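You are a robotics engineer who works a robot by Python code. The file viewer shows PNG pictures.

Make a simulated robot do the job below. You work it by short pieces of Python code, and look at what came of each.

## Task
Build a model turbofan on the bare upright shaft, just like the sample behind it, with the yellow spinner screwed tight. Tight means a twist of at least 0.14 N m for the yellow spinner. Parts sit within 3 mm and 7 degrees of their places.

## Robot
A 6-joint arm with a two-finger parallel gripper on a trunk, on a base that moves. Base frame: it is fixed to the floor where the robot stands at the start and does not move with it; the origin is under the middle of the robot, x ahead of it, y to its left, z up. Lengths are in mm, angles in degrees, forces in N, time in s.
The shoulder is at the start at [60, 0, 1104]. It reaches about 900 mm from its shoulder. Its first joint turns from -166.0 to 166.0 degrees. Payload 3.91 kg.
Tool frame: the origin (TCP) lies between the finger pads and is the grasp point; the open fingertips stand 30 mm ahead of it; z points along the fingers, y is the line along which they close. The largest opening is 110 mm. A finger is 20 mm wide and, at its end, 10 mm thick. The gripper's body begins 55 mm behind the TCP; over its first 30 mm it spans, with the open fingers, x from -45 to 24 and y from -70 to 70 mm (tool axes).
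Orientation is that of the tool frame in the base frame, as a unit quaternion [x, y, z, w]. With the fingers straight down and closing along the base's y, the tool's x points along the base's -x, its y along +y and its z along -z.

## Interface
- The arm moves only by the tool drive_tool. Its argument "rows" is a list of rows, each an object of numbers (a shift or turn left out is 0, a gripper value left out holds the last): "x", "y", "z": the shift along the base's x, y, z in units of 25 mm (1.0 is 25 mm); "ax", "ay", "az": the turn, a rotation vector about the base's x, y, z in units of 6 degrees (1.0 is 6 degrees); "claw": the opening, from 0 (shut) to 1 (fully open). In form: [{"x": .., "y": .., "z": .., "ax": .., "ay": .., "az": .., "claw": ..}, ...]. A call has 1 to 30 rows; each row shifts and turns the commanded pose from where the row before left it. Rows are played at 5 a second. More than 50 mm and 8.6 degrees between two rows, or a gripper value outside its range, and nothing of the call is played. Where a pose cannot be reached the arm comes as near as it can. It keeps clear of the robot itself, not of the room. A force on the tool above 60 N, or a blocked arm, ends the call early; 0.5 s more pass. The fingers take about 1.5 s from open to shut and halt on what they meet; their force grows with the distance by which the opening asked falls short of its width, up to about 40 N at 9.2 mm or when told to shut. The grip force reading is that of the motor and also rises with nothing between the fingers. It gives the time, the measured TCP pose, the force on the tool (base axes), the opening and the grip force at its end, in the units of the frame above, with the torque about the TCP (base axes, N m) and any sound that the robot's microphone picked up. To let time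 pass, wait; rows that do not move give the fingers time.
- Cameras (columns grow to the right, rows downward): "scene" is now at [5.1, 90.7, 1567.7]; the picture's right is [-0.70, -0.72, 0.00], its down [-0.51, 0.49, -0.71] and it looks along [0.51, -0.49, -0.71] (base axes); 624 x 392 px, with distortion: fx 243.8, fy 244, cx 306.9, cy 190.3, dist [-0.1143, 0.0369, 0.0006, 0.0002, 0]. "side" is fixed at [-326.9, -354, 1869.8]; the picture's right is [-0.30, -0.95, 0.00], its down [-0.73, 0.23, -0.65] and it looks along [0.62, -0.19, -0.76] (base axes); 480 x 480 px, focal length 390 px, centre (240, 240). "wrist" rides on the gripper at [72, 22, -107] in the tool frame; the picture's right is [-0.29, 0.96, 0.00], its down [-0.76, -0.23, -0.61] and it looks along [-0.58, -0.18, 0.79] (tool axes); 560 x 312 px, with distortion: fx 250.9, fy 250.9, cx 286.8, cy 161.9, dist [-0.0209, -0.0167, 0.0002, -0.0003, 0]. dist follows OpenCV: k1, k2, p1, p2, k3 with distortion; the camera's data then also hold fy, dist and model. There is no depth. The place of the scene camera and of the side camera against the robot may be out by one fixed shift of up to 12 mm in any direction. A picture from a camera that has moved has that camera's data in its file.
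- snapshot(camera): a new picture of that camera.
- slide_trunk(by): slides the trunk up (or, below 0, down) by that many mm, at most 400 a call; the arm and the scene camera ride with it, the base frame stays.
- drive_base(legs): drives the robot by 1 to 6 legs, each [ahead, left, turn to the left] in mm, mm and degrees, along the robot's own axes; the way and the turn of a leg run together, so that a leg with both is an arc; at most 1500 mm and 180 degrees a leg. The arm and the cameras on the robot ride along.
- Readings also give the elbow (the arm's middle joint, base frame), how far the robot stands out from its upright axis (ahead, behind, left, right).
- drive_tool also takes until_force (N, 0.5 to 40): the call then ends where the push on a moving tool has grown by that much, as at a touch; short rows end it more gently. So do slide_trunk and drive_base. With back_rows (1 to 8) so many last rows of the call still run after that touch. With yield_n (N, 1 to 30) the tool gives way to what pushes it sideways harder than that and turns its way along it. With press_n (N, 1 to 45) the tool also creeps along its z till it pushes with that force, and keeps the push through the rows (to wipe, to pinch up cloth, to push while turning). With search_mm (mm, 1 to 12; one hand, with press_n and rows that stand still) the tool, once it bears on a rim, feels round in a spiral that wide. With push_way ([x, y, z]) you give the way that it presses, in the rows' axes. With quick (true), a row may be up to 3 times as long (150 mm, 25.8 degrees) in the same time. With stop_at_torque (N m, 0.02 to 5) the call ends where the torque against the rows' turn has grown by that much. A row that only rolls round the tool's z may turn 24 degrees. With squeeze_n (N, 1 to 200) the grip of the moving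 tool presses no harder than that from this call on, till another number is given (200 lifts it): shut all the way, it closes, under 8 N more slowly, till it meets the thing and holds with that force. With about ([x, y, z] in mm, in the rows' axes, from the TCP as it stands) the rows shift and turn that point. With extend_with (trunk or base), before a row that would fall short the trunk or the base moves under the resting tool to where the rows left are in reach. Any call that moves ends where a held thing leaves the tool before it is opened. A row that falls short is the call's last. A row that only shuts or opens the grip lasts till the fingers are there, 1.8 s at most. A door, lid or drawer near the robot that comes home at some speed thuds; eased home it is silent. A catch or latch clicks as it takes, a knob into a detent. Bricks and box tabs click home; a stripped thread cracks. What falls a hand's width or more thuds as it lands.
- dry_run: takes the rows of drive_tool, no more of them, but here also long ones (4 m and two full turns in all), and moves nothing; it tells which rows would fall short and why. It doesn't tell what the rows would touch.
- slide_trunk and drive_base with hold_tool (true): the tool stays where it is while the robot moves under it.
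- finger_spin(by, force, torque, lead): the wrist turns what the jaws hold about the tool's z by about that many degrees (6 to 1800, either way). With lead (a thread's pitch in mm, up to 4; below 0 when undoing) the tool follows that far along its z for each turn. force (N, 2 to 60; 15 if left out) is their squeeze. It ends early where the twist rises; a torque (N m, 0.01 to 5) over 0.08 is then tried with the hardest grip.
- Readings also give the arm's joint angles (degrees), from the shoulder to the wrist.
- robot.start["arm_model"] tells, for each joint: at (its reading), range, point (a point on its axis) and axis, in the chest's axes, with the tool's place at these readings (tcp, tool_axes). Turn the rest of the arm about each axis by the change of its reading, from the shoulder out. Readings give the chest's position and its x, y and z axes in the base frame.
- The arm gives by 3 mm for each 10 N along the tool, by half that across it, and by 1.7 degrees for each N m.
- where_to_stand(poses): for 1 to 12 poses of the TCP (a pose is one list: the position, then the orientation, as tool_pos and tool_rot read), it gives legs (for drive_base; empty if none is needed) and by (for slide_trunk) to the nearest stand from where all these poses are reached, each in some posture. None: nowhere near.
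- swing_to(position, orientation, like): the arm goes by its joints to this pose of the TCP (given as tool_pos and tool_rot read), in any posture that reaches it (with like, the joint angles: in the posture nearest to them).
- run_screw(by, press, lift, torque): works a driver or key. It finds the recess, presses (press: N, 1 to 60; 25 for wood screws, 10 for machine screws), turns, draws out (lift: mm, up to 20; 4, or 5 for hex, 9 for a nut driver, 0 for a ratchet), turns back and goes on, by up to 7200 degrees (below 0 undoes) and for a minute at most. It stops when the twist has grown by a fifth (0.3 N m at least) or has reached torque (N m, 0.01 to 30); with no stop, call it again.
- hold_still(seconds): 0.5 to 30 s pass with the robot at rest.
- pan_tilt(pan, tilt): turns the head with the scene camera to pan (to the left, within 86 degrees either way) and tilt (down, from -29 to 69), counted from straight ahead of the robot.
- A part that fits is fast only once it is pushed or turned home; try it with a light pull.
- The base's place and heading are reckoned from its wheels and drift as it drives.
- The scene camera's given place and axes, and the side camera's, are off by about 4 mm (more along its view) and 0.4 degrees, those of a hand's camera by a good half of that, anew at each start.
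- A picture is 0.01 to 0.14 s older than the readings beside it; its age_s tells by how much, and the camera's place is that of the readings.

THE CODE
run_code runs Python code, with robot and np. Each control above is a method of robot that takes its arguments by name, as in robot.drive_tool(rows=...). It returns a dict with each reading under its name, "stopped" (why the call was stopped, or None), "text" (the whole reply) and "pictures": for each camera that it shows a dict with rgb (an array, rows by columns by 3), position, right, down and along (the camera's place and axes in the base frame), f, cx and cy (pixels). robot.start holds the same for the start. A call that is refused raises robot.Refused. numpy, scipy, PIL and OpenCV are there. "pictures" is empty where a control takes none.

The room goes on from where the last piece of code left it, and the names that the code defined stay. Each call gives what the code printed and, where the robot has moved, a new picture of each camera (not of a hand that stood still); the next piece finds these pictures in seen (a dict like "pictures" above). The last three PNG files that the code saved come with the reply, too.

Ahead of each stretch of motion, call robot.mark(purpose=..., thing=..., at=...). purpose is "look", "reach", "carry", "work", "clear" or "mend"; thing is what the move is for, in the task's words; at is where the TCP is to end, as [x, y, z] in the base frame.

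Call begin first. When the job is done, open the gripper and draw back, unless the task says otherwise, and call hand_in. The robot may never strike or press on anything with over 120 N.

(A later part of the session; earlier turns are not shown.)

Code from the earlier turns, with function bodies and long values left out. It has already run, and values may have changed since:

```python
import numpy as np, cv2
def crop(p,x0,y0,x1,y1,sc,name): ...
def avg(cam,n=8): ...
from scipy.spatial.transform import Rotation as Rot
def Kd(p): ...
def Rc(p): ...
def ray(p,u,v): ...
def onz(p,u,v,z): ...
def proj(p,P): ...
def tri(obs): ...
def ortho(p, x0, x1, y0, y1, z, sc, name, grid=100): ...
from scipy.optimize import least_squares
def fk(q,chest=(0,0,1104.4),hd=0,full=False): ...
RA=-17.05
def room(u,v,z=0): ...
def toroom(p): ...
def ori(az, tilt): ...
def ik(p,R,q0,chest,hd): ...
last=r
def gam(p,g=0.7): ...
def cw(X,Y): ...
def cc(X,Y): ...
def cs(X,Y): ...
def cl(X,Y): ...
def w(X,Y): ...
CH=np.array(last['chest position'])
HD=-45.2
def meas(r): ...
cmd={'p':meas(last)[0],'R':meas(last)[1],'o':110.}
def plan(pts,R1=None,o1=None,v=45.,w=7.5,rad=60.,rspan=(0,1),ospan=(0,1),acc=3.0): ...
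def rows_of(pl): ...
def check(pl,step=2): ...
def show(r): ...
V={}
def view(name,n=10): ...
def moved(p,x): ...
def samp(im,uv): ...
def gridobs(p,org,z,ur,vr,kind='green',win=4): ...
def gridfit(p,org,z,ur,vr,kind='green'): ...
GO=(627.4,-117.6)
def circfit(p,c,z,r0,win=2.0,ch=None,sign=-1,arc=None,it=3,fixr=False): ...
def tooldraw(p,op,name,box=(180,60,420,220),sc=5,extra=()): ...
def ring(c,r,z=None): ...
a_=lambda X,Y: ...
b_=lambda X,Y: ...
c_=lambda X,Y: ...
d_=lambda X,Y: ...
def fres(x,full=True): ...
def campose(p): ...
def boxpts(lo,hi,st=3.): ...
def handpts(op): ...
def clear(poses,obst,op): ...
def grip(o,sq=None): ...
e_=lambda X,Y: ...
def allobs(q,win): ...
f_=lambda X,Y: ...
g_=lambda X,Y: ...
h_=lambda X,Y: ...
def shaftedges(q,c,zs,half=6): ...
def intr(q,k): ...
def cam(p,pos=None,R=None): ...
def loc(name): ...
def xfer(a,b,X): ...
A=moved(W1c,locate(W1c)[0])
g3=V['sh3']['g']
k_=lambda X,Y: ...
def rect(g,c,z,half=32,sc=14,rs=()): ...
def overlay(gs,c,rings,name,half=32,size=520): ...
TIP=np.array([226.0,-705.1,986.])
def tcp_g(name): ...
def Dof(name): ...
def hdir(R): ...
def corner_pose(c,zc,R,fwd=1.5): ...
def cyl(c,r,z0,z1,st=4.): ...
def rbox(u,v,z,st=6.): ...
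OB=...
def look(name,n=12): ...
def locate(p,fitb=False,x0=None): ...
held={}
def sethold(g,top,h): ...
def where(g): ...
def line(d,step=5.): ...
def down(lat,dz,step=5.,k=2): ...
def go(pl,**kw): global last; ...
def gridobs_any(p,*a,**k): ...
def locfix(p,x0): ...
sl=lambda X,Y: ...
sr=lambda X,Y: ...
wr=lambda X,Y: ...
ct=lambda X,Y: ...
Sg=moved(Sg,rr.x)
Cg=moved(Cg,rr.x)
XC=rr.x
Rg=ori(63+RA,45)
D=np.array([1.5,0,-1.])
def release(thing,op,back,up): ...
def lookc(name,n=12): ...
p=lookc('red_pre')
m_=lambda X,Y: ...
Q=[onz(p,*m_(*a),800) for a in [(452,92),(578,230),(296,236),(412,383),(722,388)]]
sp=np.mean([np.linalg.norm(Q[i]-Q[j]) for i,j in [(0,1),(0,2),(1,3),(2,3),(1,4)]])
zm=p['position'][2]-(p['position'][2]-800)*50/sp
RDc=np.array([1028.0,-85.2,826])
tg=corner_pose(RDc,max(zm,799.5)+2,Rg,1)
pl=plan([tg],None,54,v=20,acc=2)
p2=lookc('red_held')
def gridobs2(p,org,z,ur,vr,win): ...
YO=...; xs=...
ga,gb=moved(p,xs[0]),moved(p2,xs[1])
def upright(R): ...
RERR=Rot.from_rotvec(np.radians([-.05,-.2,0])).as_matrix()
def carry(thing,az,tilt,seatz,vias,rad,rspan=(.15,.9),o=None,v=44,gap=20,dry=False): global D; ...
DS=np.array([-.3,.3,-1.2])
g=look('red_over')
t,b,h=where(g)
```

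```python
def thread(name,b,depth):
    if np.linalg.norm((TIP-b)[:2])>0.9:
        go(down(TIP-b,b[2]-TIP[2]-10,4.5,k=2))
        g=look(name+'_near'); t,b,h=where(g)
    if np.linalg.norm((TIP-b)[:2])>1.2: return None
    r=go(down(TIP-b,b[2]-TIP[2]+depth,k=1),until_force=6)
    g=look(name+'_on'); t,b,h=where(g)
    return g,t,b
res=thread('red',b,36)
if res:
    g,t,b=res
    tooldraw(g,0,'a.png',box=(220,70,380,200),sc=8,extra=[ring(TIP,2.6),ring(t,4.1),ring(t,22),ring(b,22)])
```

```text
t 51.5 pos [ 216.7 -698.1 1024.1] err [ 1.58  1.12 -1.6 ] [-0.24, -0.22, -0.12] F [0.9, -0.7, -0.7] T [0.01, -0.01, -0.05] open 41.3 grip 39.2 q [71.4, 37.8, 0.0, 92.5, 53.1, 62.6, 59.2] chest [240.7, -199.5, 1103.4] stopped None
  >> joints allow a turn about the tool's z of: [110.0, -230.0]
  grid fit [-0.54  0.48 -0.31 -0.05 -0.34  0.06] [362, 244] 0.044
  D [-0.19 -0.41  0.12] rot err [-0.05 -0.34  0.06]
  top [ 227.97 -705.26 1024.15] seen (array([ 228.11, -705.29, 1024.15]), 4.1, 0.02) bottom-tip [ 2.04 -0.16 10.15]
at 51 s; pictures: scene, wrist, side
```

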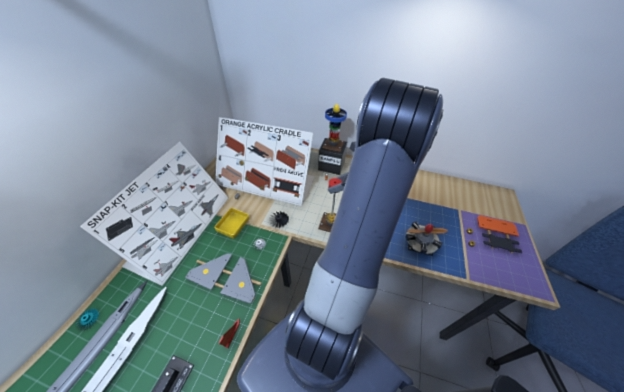

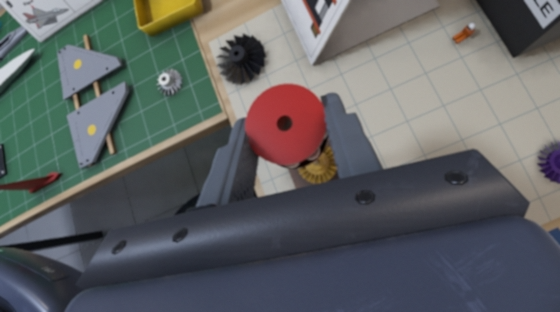

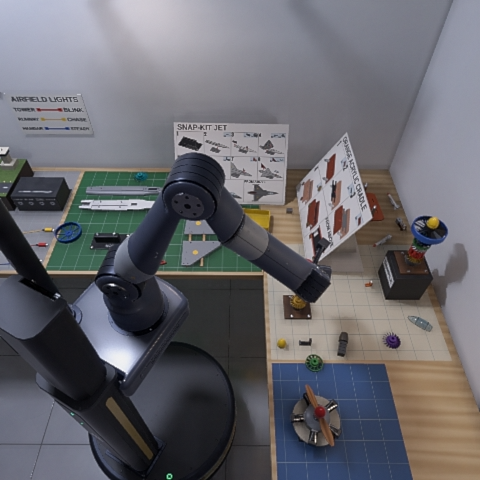

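```python
g=V['red_near']['g']; t,b,h=where(g)
r=go(down([-1.35,.2],b[2]-TIP[2]+36,k=2),until_force=6)
g=look('red_on'); t,b,h=where(g)
tooldraw(g,0,'a.png',box=(220,70,380,200),sc=8,extra=[ring(TIP,2.6),ring(t,4.1),ring(t,22),ring(b,22)])
```

```text
top [ 227.97 -705.26 1024.15] seen (array([ 228.11, -705.29, 1024.15]), 4.1, 0.02) bottom-tip [ 2.04 -0.16 10.15]
t 53.3 pos [ 217.  -697.7 1004.9] err [ 3.23  1.32 25.35] [-0.22, -0.12, -0.13] F [-0.1, 0.0, 0.5] T [0.06, 0.01, -0.02] open 41.3 grip 38.9 q [71.5, 40.2, 0.0, 93.0, 54.2, 60.9, 56.6] chest [240.6, -199.5, 1103.3] stopped stopped in row 7: the force on the tool changed by as much as was asked; the commanded pose now lies on the row's line, as far along as the tool got
  >> joints allow a turn about the tool's z of: [110.0, -230.0]
  >> stopped in row 7: the force on the tool changed by as much as was asked; the commanded pose now lies on the row's line, as far along as the tool got
  grid fit [-0.09  0.53  0.44 -0.06 -0.31  0.05] [318, 248] 0.039
  D [-0.58 -0.43 -0.6 ] rot err [-0.06 -0.31  0.05]
  top [ 227.01 -705.04 1004.07] seen (array([ 227.15, -705.09, 1004.07]), 4.09, 0.03) bottom-tip [ 1.07  0.05 -9.93]
at 53 s; pictures: scene, wrist, side, a.png
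```

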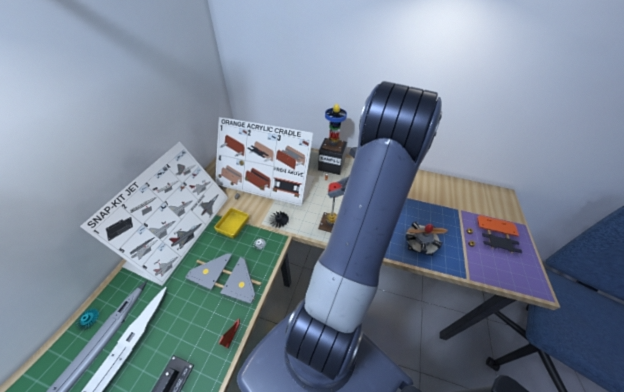

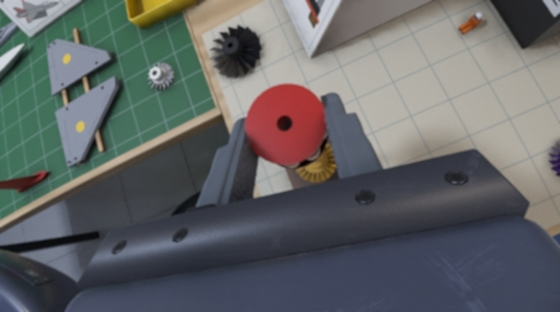

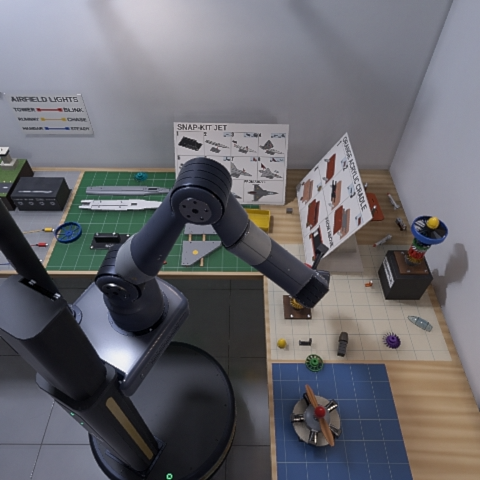

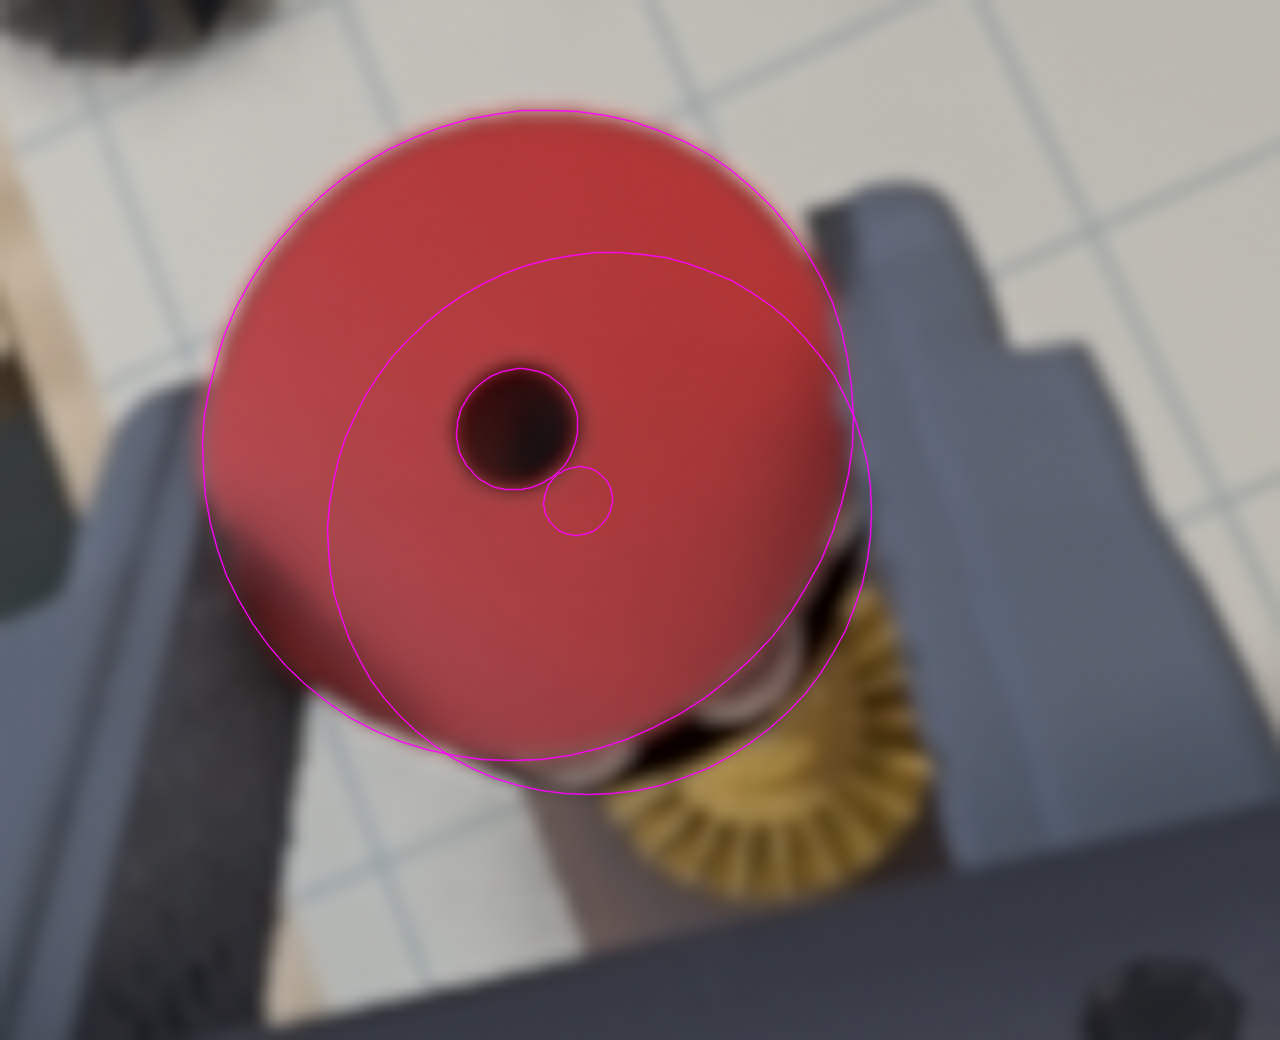

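```python
def centre_down(lat,dz,step=5.):
    lat=np.r_[lat[:2],0]; pl=[(cmd['p']+lat*k,cmd['R'],None) for k in (.55,1)]
    n=int(np.ceil(dz/step)); return pl+[(cmd['p']+lat-[0,0,dz*(i+1)/n],cmd['R'],None) for i in range(n)]
r=go(centre_down([-1.15,.05],26),until_force=6)
g=look('red_on2'); t,b,h=where(g)
tooldraw(g,0,'a.png',box=(220,70,380,200),sc=8,extra=[ring(TIP,2.6),ring(t,4.1),ring(t,22),ring(b,22)])
```

```text
t 55.3 pos [ 215.2 -698.7  978.4] err [ 2.58  0.27 -0.5 ] [-0.29, -0.21, -0.02] F [-0.7, 0.3, -0.9] T [0.02, -0.03, 0.04] open 41.3 grip 38.6 q [71.6, 43.5, 0.0, 93.3, 55.9, 58.9, 53.0] chest [240.6, -199.6, 1103.4] stopped None
  >> joints allow a turn about the tool's z of: [120.0, -220.0]
  grid fit [ 0.05  0.53  0.02 -0.06 -0.32  0.06] [251, 236] 0.038
  D [-0.74 -0.44 -0.19] rot err [-0.06 -0.32  0.06]
  top [ 226.03 -704.98  977.67] seen (array([ 226.06, -705.11,  977.67]), 4.36, 0.09) bottom-tip [  0.09   0.11 -36.33]
at 55 s; pictures: scene, wrist, side, a.png
```

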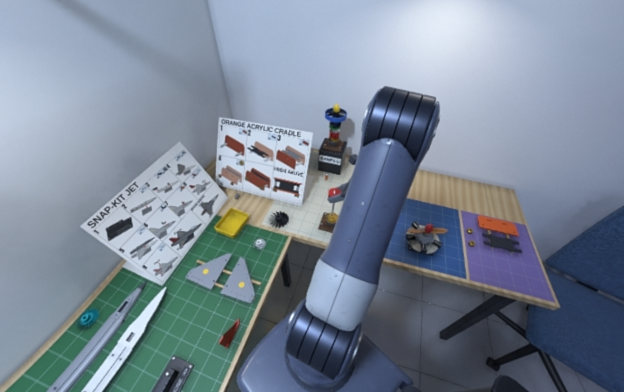

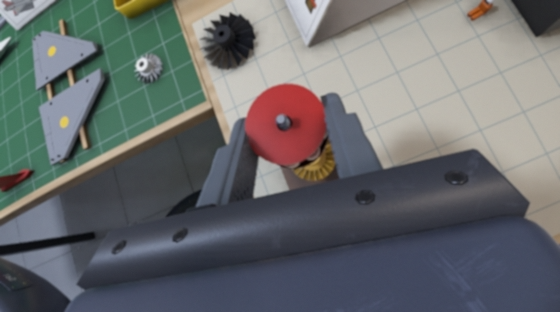

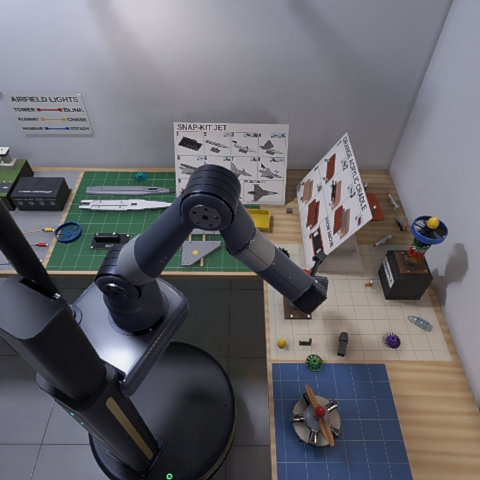

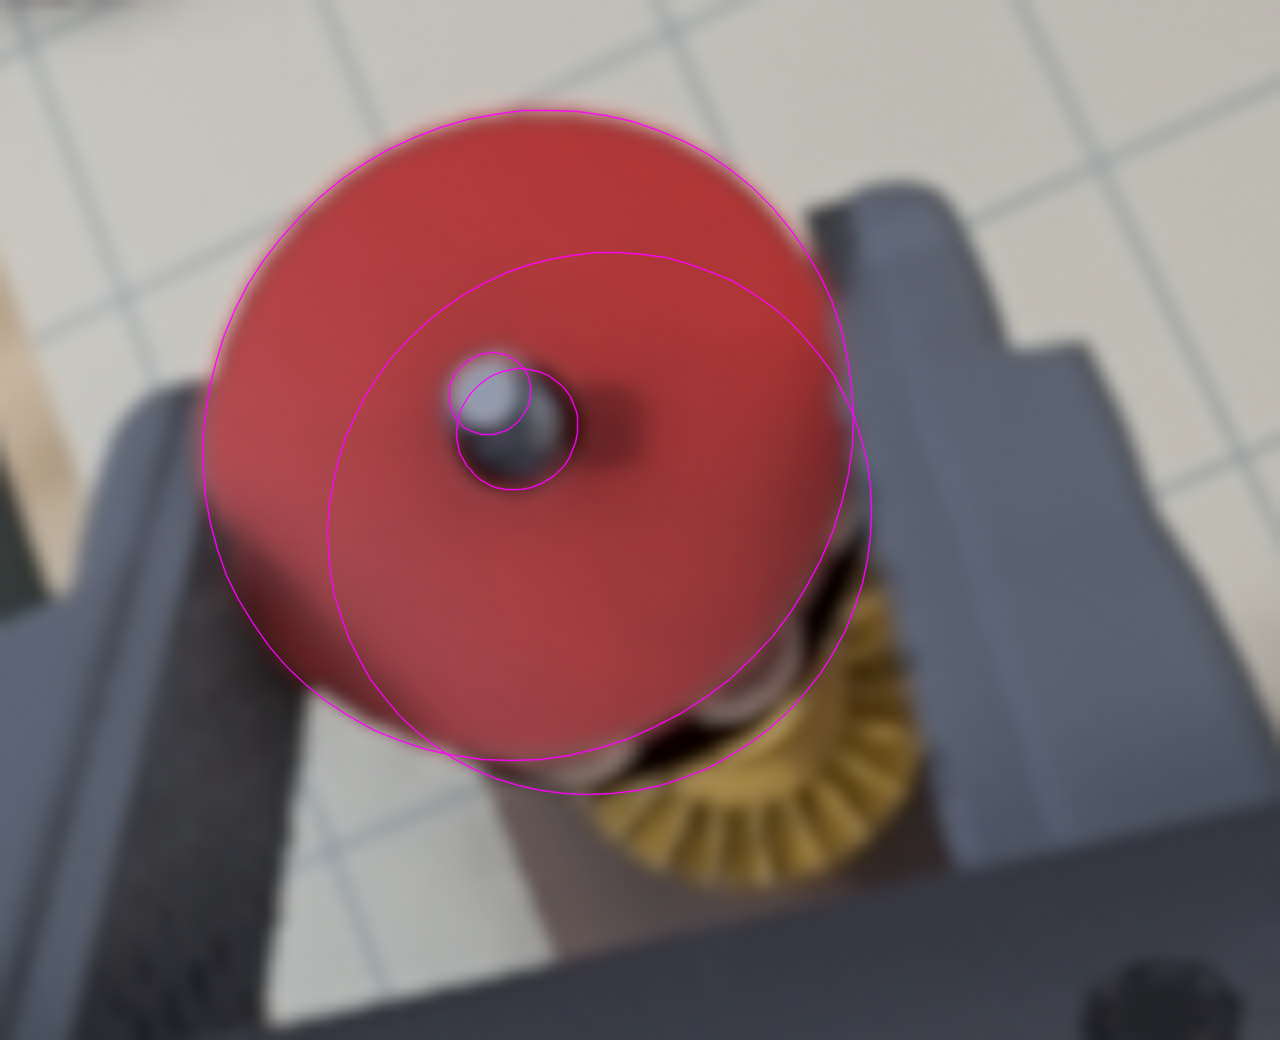

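```python
TIP=np.array([225.85,-704.8,986.])
def seat(name,b,zs):
    r=last
    if b[2]-zs>12: r=go(plan([cmd['p']+[0,0,-(b[2]-zs-4)]],v=16,acc=2)); rest=4
    else: rest=b[2]-zs
    if not r['stopped'] and np.linalg.norm(r['ft_force'])<12: r=go(line([0,0,-(rest+3)],2.4),until_force=4)
    g=look(name+'_seat'); t,b,h=where(g); print('  seat z',b[2],'top',t[2]); return g,t,b
g,t,b=seat('red',b,853.2)
WH=np.array([492.45,-605.23,817.5])
print([circfit(V[n]['g'],WH,817.5,4,2.5,sign=1)[0] for n in ('sh1','gold_over','red_over','red_on2')])
OB['stack']=cyl(TIP,24,810,882); OB['fan']=cyl([431.3,-718.4],36,801,824)
if abs(b[2]-853.2)<2:
    r=release('red combustor',56,42,35)
    Rg=ori(5+RA,30); D=np.array([1.,0,-.5]); tg=corner_pose(WH,802.2,Rg,2)
    pl=plan([room(420,-490,945),tg+D+[0,0,85]-hdir(Rg)*15,tg+D+[0,0,22]],Rg,58,v=40,rad=[60,60],rspan=(.1,.85))
    cl=clear([(p-D,R) for p,R,o in pl]+[(tg,Rg)],OB,58); print(len(pl),{k:v for k,v in cl.items() if min(v.values())<60}); check(pl,3)
    if min(cl['shaft'].values())>15 and min(cl['stack'].values())>15:
        robot.mark(purpose='reach',thing='silver compressor',at=(tg+D).tolist())
        r=go(pl); g=look('white_pre')
        print(circfit(g,WH,817.5,4,2.5,sign=1))
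        overlay([g],WH,[(10,817.5),(13,810),(22,809),(22,802)],'a.png')
```

```text
t 57.2 pos [ 214.2 -699.9  887.2] err [ 1.58 -0.93  0.77] [-0.14, -0.25, -0.08] F [-0.3, 2.4, 1.4] T [0.04, 0.04, 0.04] open 41.3 grip 39.0 q [71.6, 55.9, 0.0, 92.0, 62.3, 53.3, 41.6] chest [240.5, -199.4, 1103.4] stopped None
  >> joints allow a turn about the tool's z of: [130.0, -210.0]
t 58.5 pos [ 214.  -698.7  881.9] err [1.38 0.27 2.47] [-0.29, -0.21, -0.02] F [1.6, 1.3, 0.7] T [-0.02, -0.01, 0.03] open 41.3 grip 38.6 q [71.8, 56.6, 0.0, 91.8, 62.6, 53.1, 40.9] chest [240.8, -199.5, 1103.4] stopped stopped in row 3: the force on the tool changed by as much as was asked; the commanded pose now lies on the row's line, as far along as the tool got
  >> joints allow a turn about the tool's z of: [130.0, -210.0]
  >> stopped in row 3: the force on the tool changed by as much as was asked; the commanded pose now lies on the row's line, as far along as the tool got
  grid fit [-0.93  0.43  1.06 -0.09 -0.42  0.12] [85, 145] 0.038
  D [ 0.04 -0.31 -1.28] rot err [-0.09 -0.42  0.12]
  top [ 225.26 -705.11  881.78] seen (array([ 225.41, -705.14,  881.78]), 4.26, 0.06) bottom-tip [  -0.49   -0.32 -132.22]
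  seat z 853.7831594071818 top 881.7829540307653
[array([ 492.76, -605.15,  817.5 ]), array([ 492.92, -605.28,  817.5 ]), array([ 492.97, -605.25,  817.5 ]), array([ 492.89, -605.2 ,  817.5 ])]
t 60.2 pos [ 177.7 -678.8  916.8] err [ 2.48  1.07 -0.1 ] [-0.17, -0.35, -0.07] F [-0.4, -0.2, -0.6] T [-0.01, -0.05, 0.0] open 55.7 grip 0.0 q [77.2, 51.9, 0.0, 92.5, 56.8, 57.8, 43.3] chest [240.5, -199.6, 1103.4] stopped None
  >> joints allow a turn about the tool's z of: [120.0, -210.0]
13 {'shaft': {'fing': 16.3, 'body': 44.9, 'cam': 81.5}, 'wing': {'fing': 12.6, 'body': 46.2, 'cam': 156.7}, 'stack': {'fing': 18.2, 'body': 84.2, 'cam': 166.5}, 'fan': {'fing': 42.0, 'body': 44.5, 'cam': 138.2}}
0 [ 179.47 -675.33  918.34] [77.11 51.22 93.5  56.71 57.44 43.25] dq 1.0 0.0
3 [ 241.48 -614.17  937.29] [ 72.89  41.42 109.6   60.18  51.39  38.07] dq 6.3 0.0
6 [ 351.81 -595.45  932.86] [ 52.73  36.8  116.44  64.59  39.4   43.54] dq 7.9 0.0
9 [ 461.62 -600.49  905.53] [ 31.56  41.58 111.28  65.62  29.73  56.18] dq 6.1 0.0
12 [ 485.04 -603.43  854.53] [ 27.99  50.82 108.35  79.36  26.43  44.32] dq 1.6 0.0
every row is in reach
t 63.3 pos [ 486.9 -604.6  855. ] err [ 1.86 -1.17  0.47] [-0.18, 0.07, -0.12] F [0.0, -0.1, 0.1] T [0.01, 0.0, 0.01] open 57.2 grip 0.1 q [27.9, 50.8, 0.0, 108.3, 79.5, 26.4, 44.2] chest [241.8, -199.5, 1104.1] stopped None
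  >> joints allow a turn about the tool's z of: [130.0, -210.0]
  grid fit [-0.63  0.25  1.13 -0.01 -0.18  0.07] [123, 7] 0.036
  D [ 0.26 -0.23 -1.11] rot err [-0.01 -0.18  0.07]
(array([ 492.56, -605.31,  817.5 ]), 3.86, 0.03)
at 63 s; pictures: scene, wrist, side, a.png
```

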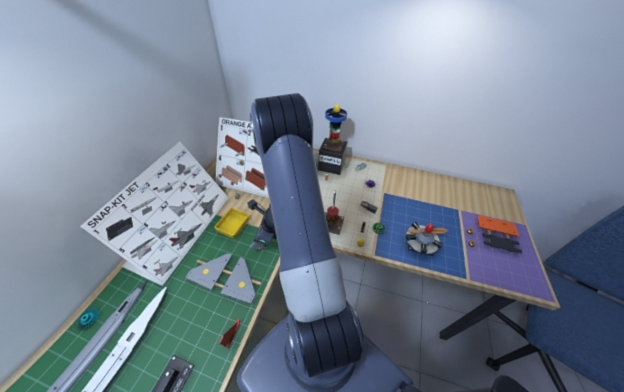

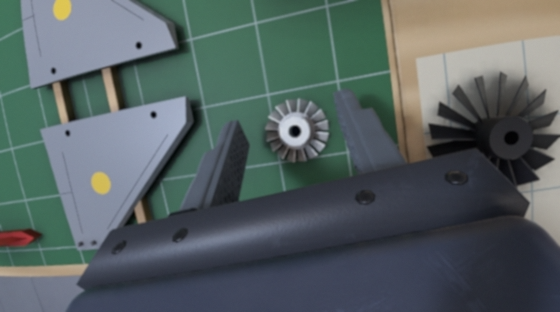

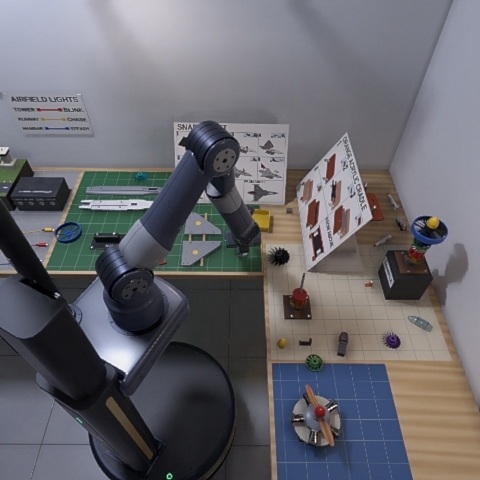

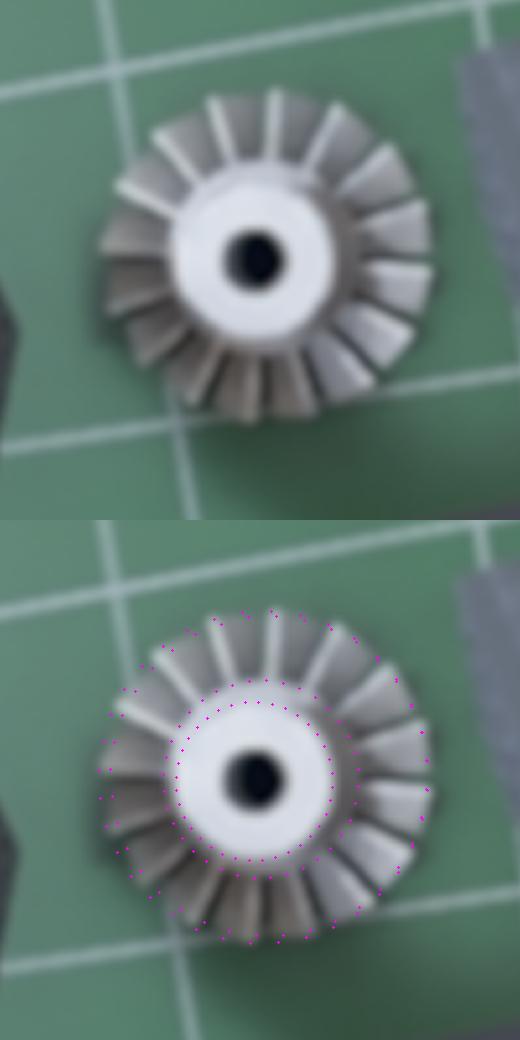

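```python
def pick(name,C,h,wd,zc=802.2,fwd=2,slack=9):
    global D
    D=Dof(name+'_pre'); Rt=V[name+'_pre']['g']['tR']; tg=corner_pose(C,zc,Rt,fwd)
    pl=plan([tg+D],None,wd+slack,v=15,acc=2)
    r=go(pl+[(pl[-1][0],pl[-1][1],wd-9.5)])
    g=look(name+'_held'); print('  corner',g['tp']+g['tR']@[-9.7,0,30])
    top=circfit(g,C,801+h,4,2.5,sign=1); print('  bore',top); sethold(g,top[0],h); print(held)
    return g,top[0]
WH=np.array([492.56,-605.31,817.4])
g,top=pick('white',WH,16.4,44)
tooldraw(g,last['opening'],'a.png',extra=[ring(top,22,809),ring(top,4.1)])
```

```text
t 65.1 pos [ 486.6 -603.3  831.7] err [ 2.29  0.45 -0.2 ] [-0.02, 0.06, 0.16] F [-0.3, 0.3, -1.7] T [-0.01, 0.03, 0.0] open 41.8 grip 28.4 q [28.0, 54.7, 0.0, 107.4, 85.0, 26.1, 38.0] chest [241.8, -199.6, 1104.1] stopped None
  >> joints allow a turn about the tool's z of: [130.0, -210.0]
  grid fit [-0.46  1.16  1.06  0.17 -0.14  0.11] [90, 3] 0.027
  D [ 0.19 -1.52 -1.11] rot err [ 0.17 -0.14  0.11]
  corner [ 490.65 -603.5   802.19]
  bore (array([ 493.26, -603.94,  817.4 ]), 4.0, 0.04)
{'top': array([ 0.22, -0.16, 18.17]), 'bot': array([-8.01, -0.11, 32.35]), 'h': 16.4}
at 65 s; pictures: scene, wrist, side, a.png
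```

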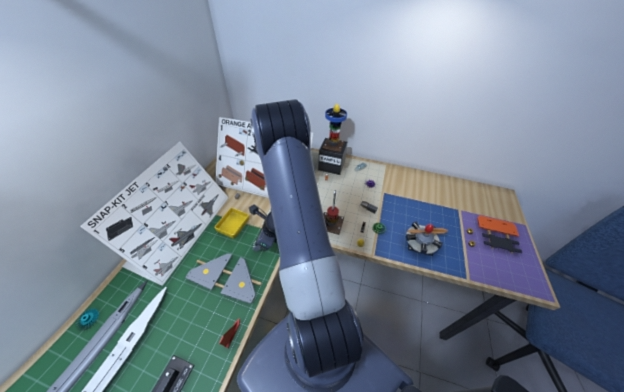

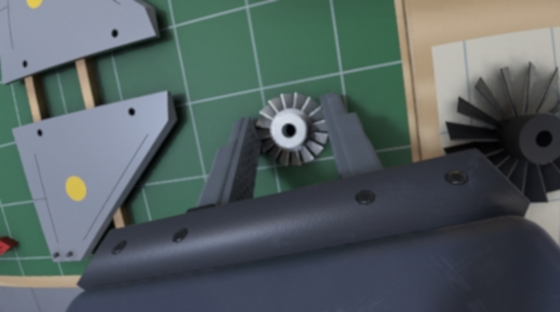

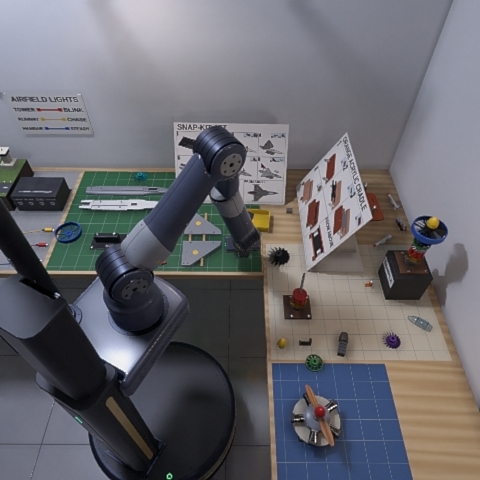

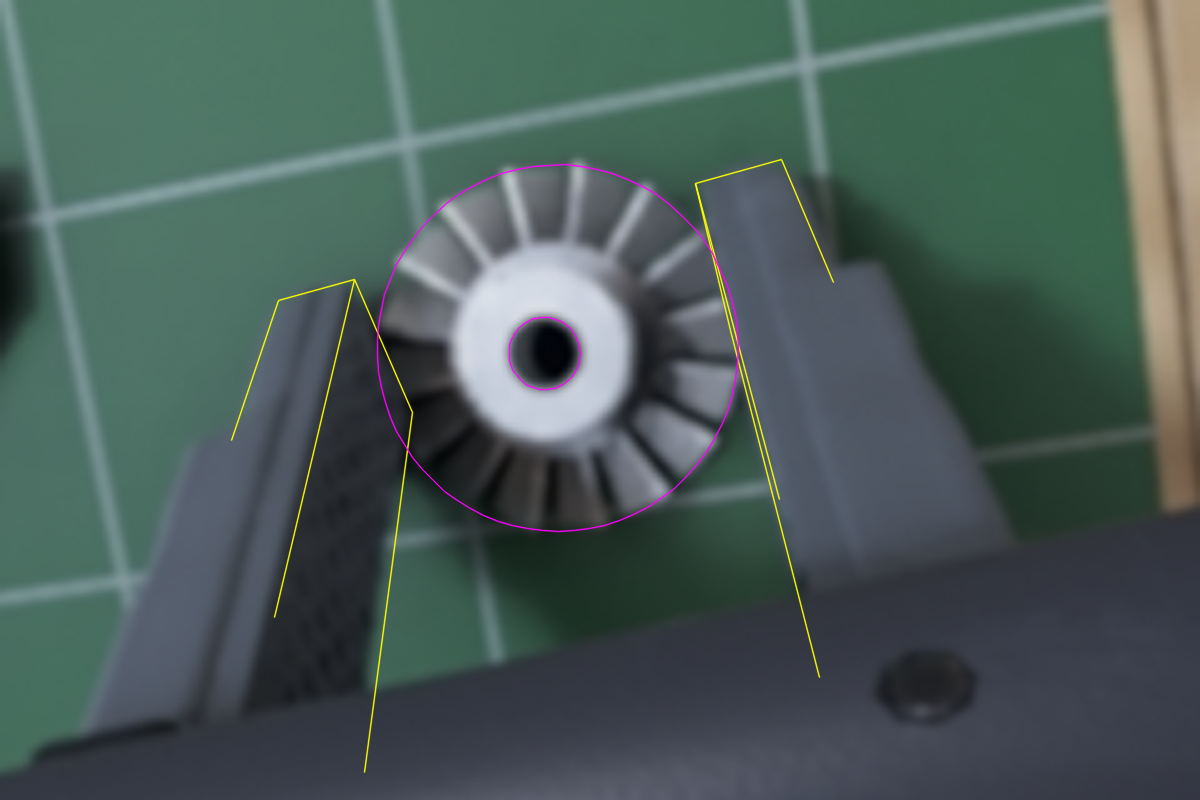

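```python
DS=np.array([0.5,-.4,-.3]); RERR=Rot.from_rotvec(np.radians([-.05,-.3,0])).as_matrix()
r=carry('silver compressor',-20,30,881.6,lambda ov:[np.r_[cmd['p'][:2],ov[2]+22]+room(-20,-10),ov+[0,0,28]],[110,40],v=38,gap=11)
g=look('white_over'); t,b,h=where(g)
tooldraw(g,0,'a.png',box=(240,85,340,175),sc=10,extra=[ring(TIP,2.6),ring(b,4.1),ring(t,4.1),ring(t,10),ring(b+[0,0,8],22)])
crop(gam(g),240,85,340,175,10,'b.png')
```

```text
16 {'shaft': {'fing': 20.8, 'body': 94.2, 'cam': 166.2}, 'wing': {'fing': 21.9, 'body': 51.3, 'cam': 161.6}}
on the way down {'shaft': {'fing': 17.4, 'body': 13.1, 'cam': 53.2}, 'poster': {'fing': 137.6, 'body': 180.8, 'cam': 172.1}, 'lowest': {'fing': 882.5, 'body': 938.4, 'cam': 1032.5}}
t 68.7 pos [ 220.9 -698.8 1028. ] err [ 2.1   0.97 -0.71] [0.06, -0.09, 0.3] F [-0.3, 0.0, -1.1] T [0.0, 0.01, 0.02] open 41.8 grip 28.8 q [64.9, 32.0, 0.0, 94.0, 37.7, 51.4, 83.4] chest [241.6, -199.5, 1103.0] stopped None
  >> joints allow a turn about the tool's z of: [90.0, -250.0]
  grid fit [-1.15  0.27  0.73  0.12 -0.33  0.27] [281, 304] 0.034
  D [ 0.52 -0.56 -0.81] rot err [ 0.12 -0.33  0.27]
  top [ 225.86 -704.56 1013.89] seen (array([ 225.93, -704.59, 1013.89]), 4.15, 0.03) bottom-tip [ 0.02  0.29 11.49]
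at 69 s; pictures: scene, wrist, side, a.png, b.png
```

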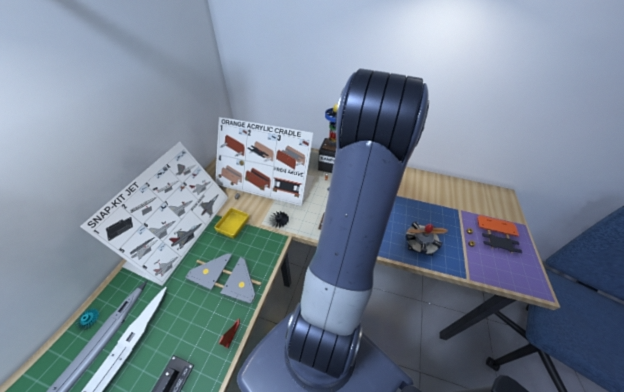

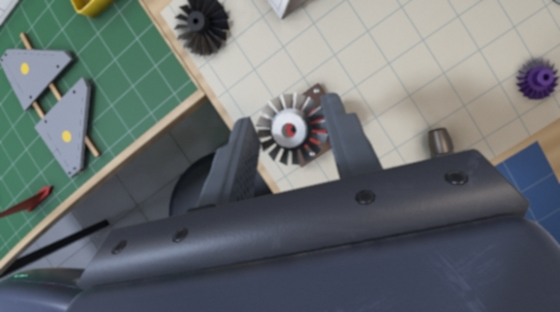

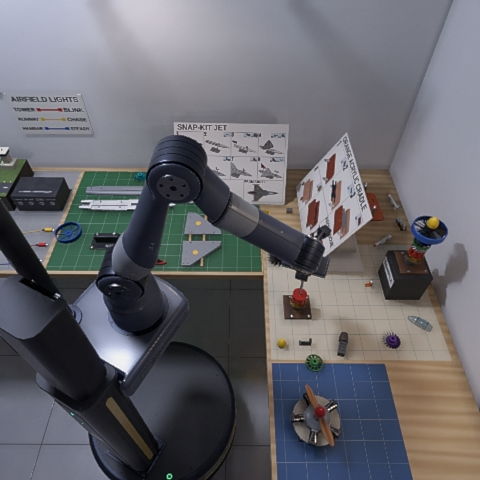

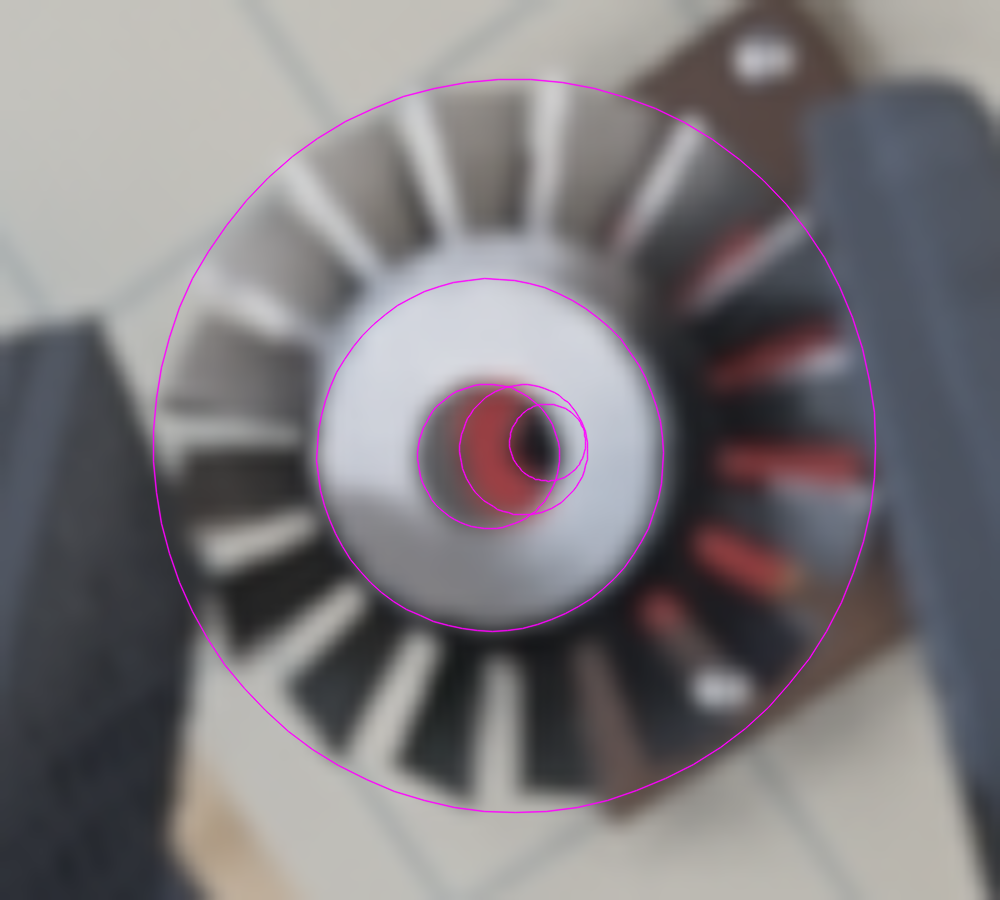

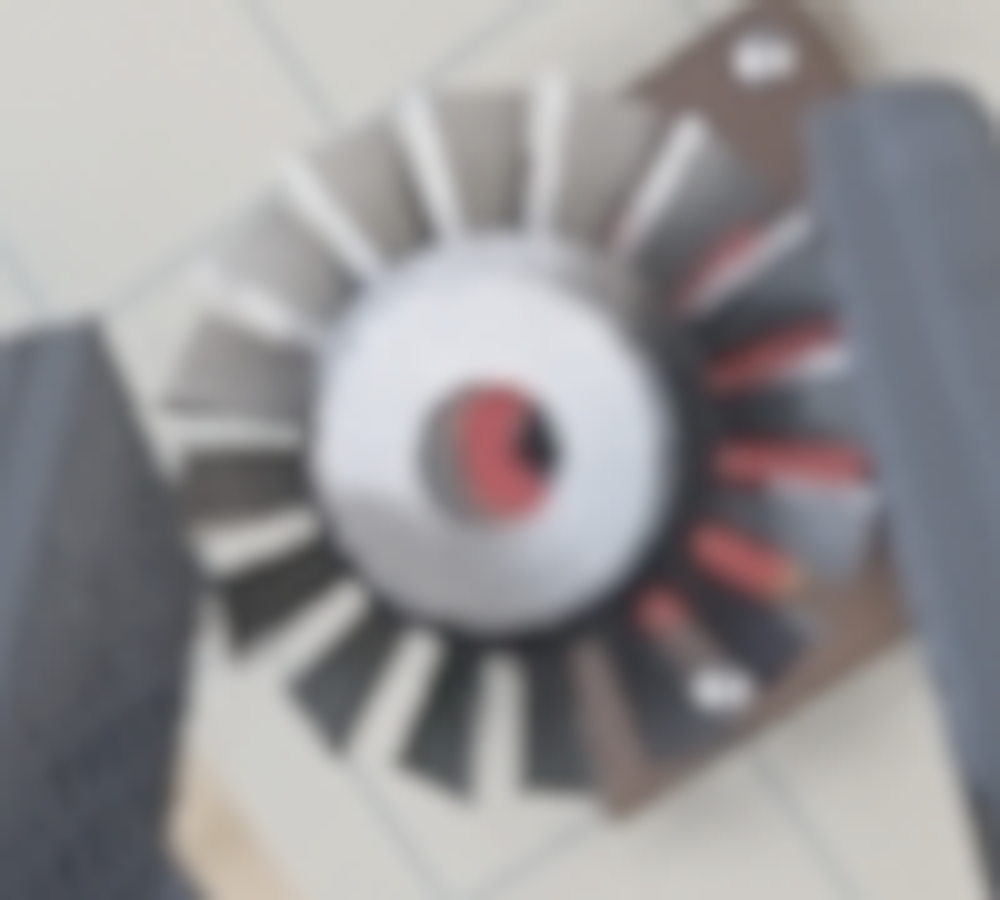

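```python
def thread(name,b,depth=24):
    r=go(down(TIP-b,b[2]-TIP[2]+depth,k=2),until_force=6)
    g=look(name+'_on'); t,b,h=where(g)
    return g,t,b,r['stopped']
g,t,b,st=thread('white',b+(h-t))
if not st: g,t,b=seat('white',b,881.6)
C5=avg('scene',8); C5g=dict(C5); C5g['cx']-=.5; C5g['cy']-=.5; C5g=moved(C5g,XC)
crop(gam(Cg),350,200,460,270,10,'a.png'); crop(gam(Sg),270,330,360,460,8,'b.png')
GR,e=tri([(A,*cw(72,241)[1:]),sr(375,905),(Cg,300+556/7-.5,95+917/7-.5)]); print('green',GR,e,toroom(GR))
PU=circfit(g3,onz(g3,513,60,817.4),817.4,4,3,sign=1); print('purple',PU,tri([(A,*cw(110,694)[1:]),sr(765,792)]),toroom(PU[0]))
```

```text
t 70.8 pos [ 221.1 -699.7  992.5] err [ 2.39  0.33 -0.71] [0.02, 0.04, 0.15] F [-2.8, 0.9, 1.2] T [0.04, 0.06, 0.0] open 41.8 grip 28.9 q [64.8, 36.0, 0.0, 95.4, 40.6, 47.0, 79.0] chest [241.4, -199.4, 1103.0] stopped None
  >> joints allow a turn about the tool's z of: [90.0, -250.0]
  grid fit [-0.52  0.25  0.78  0.12 -0.25  0.24] [206, 271] 0.036
  D [ 0.04 -0.53 -0.84] rot err [ 0.12 -0.25  0.24]
  top [ 226.23 -704.85  978.43] seen (array([ 226.23, -704.77,  978.43]), 4.31, 0.06) bottom-tip [  0.37  -0.   -23.97]
t 72.4 pos [ 220.8 -699.4  916.9] err [2.09 0.63 0.11] [0.02, 0.04, 0.15] F [-2.1, 0.5, 0.0] T [0.01, 0.02, 0.02] open 41.8 grip 28.8 q [64.8, 45.7, 0.0, 96.5, 48.7, 39.3, 67.8] chest [241.4, -199.5, 1103.0] stopped None
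  >> joints allow a turn about the tool's z of: [100.0, -240.0]
t 73.7 pos [ 220.4 -697.9  914.1] err [1.69 2.13 4.31] [0.06, -0.09, 0.3] F [0.1, -0.9, 1.5] T [-0.02, 0.02, 0.0] open 41.8 grip 28.9 q [64.9, 46.4, 0.0, 96.5, 49.4, 39.0, 67.0] chest [241.6, -199.5, 1103.0] stopped stopped in row 3: the force on the tool changed by as much as was asked; the commanded pose now lies on the row's line, as far along as the tool got
  >> joints allow a turn about the tool's z of: [100.0, -240.0]
  >> stopped in row 3: the force on the tool changed by as much as was asked; the commanded pose now lies on the row's line, as far along as the tool got
  grid fit [-1.11  0.35 -0.72  0.07 -0.37  0.26] [107, 168] 0.034
  D [ 0.37 -0.54  0.66] rot err [ 0.07 -0.37  0.26]
  top [ 225.94 -704.85  897.83] seen (array([ 225.94, -706.05,  897.83]), 3.59, 0.29) bottom-tip [   0.11   -0.02 -104.57]
  seat z 881.4323094991225 top 897.8322588770911
green [  43.13 -684.38  817.78] [1.7, 1.8, 1.3] [ 241.9  -641.66  817.78]
purple (array([  44.64, -924.12,  817.4 ]), 9.87, 0.19) (array([  40.06, -928.98,  818.97]), [3.2, 3.2]) [ 313.63 -870.42  817.4 ]
at 74 s; pictures: scene, wrist, side, a.png, b.png
```

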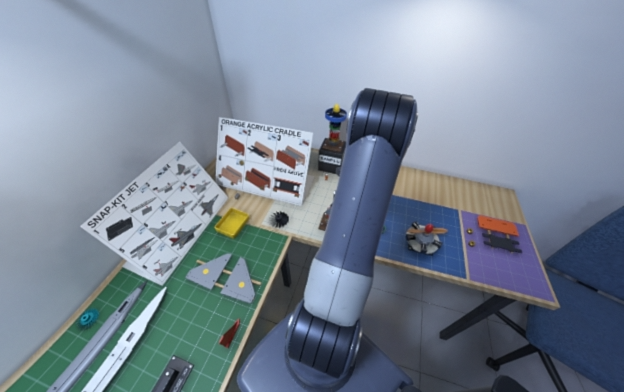

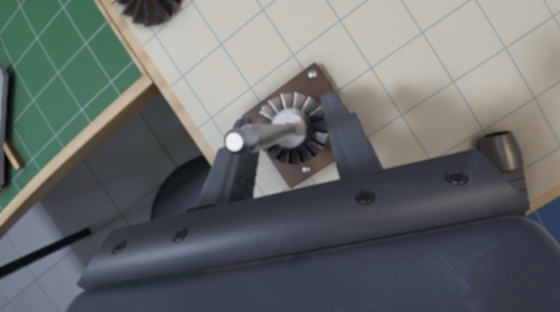

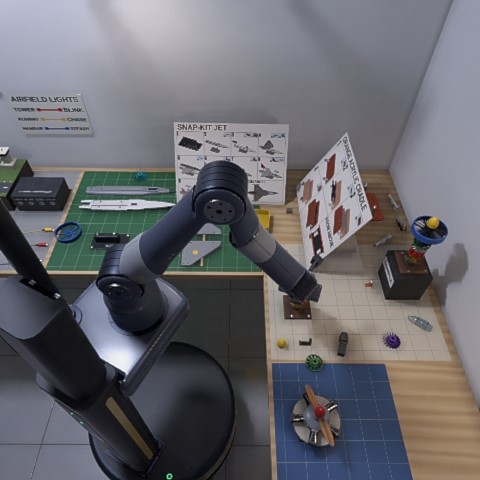

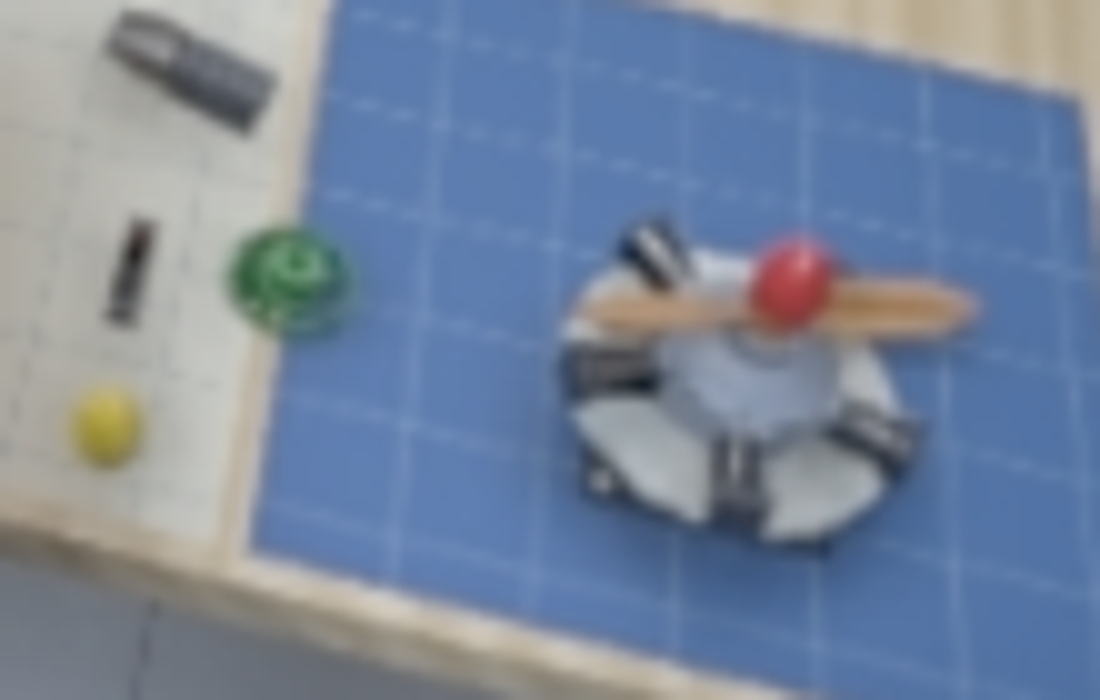

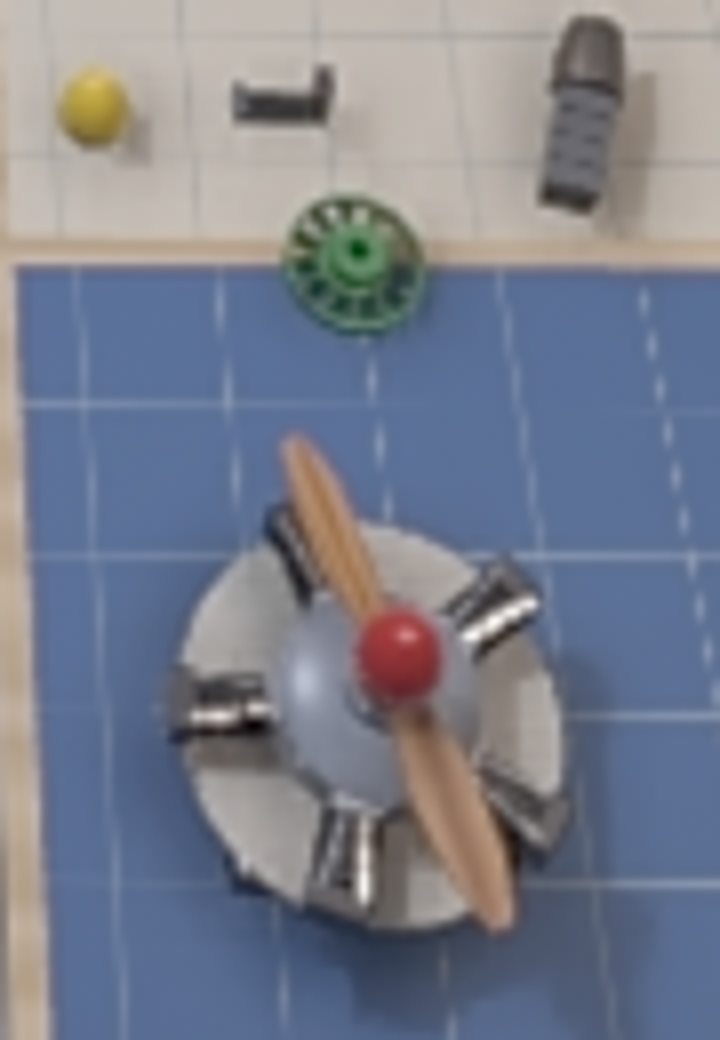

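```python
g=V['white_seat']['g']
for z in (985,986,987): print(circfit(g,onz(g,234,141.5,z),z,2.0,1,sign=-1))
ca=lambda X,Y:(Cg,350+X/10-.5,200+Y/10-.5); sb=lambda X,Y:(Sg,270+X/8-.5,330+Y/8-.5)
pts={}
for n,a,b_2 in [('p1',(580,310),(290,433)),('p2',(982,305),(500,935)),('nose',(795,280),(400,654)),('spin',(106,426),(93,106)),('gear',(146,218),(325,68)),('eng1',(115,25),(592,18)),('eng2',(262,100),(570,195)),('cyl',(738,520),(172,705))]:
    X,e=tri([ca(*a),sb(*b_2)]); pts[n]=X; print(n,toroom(X),e)
OB['prop']=np.vstack([pts['p1']+(pts['p2']-pts['p1'])*t+[dx,dy,dz] for t in np.linspace(0,1,40) for dx in (-3,3) for dy in (-8,8) for dz in (-4,6)]+[cyl(pts['nose'],14,850,pts['nose'][2]+22),cyl(pts['nose'],66,801,850)])
OB['spinner']=cyl(pts['spin'],14,801,832); OB['gear']=rbox((296,312),(-643,-600),(801,828),4); OB['stack']=cyl(TIP,24,810,898)
for az in (-90,-70,-55,-40,-20):
  for tl in (10,25):
    R=ori(az+RA,tl); tg=corner_pose(GR,802.2,R,2)
    cl=clear([(tg+[0,0,z],R) for z in (0,20,50)],{k:OB[k] for k in ('prop','spinner','gear','engine')},66)
    print(az,tl,{k:min(v.values()) for k,v in cl.items()},ik(tg,R,[80,60,90,50,30,80],CH,HD)[0])
```

```text
(array([ 226.18, -704.23,  985.  ]), 2.14, 0.03)
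(array([ 225.94, -704.51,  986.  ]), 2.1, 0.03)
(array([ 225.69, -704.8 ,  987.  ]), 2.07, 0.03)
p1 [ 151.96 -598.16  885.79] [2.8, 2.8]
p2 [   9.7  -645.06  883.17] [2.1, 2.1]
nose [  82.   -622.56  898.94] [2.4, 2.4]
spin [ 298.33 -551.82  811.22] [1.2, 1.2]
gear [ 301.18 -632.84  835.39] [2.4, 2.4]
eng1 [ 327.62 -735.94  825.09] [1.3, 1.3]
eng2 [ 262.93 -719.31  818.46] [0.6, 0.6]
cyl [  82.41 -559.76  841.65] [2.9, 2.9]
-90 10 {'prop': 12.8, 'spinner': 53.6, 'gear': 2.1, 'engine': 46.0, 'lowest': 802.1} [ 74.01  58.22  84.99   4.59  27.04 163.93]
-90 25 {'prop': 12.9, 'spinner': 32.9, 'gear': 2.2, 'engine': 47.5, 'lowest': 802.1} [ 75.72  56.35  96.49  64.6    6.44 102.93]
-70 10 {'prop': 9.8, 'spinner': 48.0, 'gear': 1.3, 'engine': 56.0, 'lowest': 802.1} [ 75.3   58.6   84.    11.2   29.47 137.18]
-70 25 {'prop': 1.2, 'spinner': 32.3, 'gear': 4.6, 'engine': 57.4, 'lowest': 802.1} [79.67 57.24 93.65 60.16 17.38 85.89]
-55 10 {'prop': 23.8, 'spinner': 42.7, 'gear': 4.0, 'engine': 46.3, 'lowest': 802.1} [ 76.08  59.09  82.72  14.2   32.39 119.15]
-55 25 {'prop': 0.8, 'spinner': 37.3, 'gear': 8.7, 'engine': 47.8, 'lowest': 802.1} [81.86 58.43 90.03 52.36 25.92 78.3 ]
-40 10 {'prop': 31.7, 'spinner': 39.6, 'gear': 10.6, 'engine': 37.2, 'lowest': 802.1} [ 76.63  59.72  81.08  15.54  35.88 102.87]
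-40 25 {'prop': 3.3, 'spinner': 39.1, 'gear': 14.4, 'engine': 38.8, 'lowest': 802.1} [83.23 60.03 85.42 44.86 34.59 71.07]
-20 10 {'prop': 34.8, 'spinner': 38.5, 'gear': 23.1, 'engine': 23.6, 'lowest': 802.1} [76.98 60.72 78.51 15.31 40.9  83.26]
-20 25 {'prop': 4.0, 'spinner': 40.3, 'gear': 24.6, 'engine': 25.1, 'lowest': 802.1} [83.78 62.65 78.28 35.98 45.97 61.1 ]
at 74 s; pictures: none, as the robot has not moved
```

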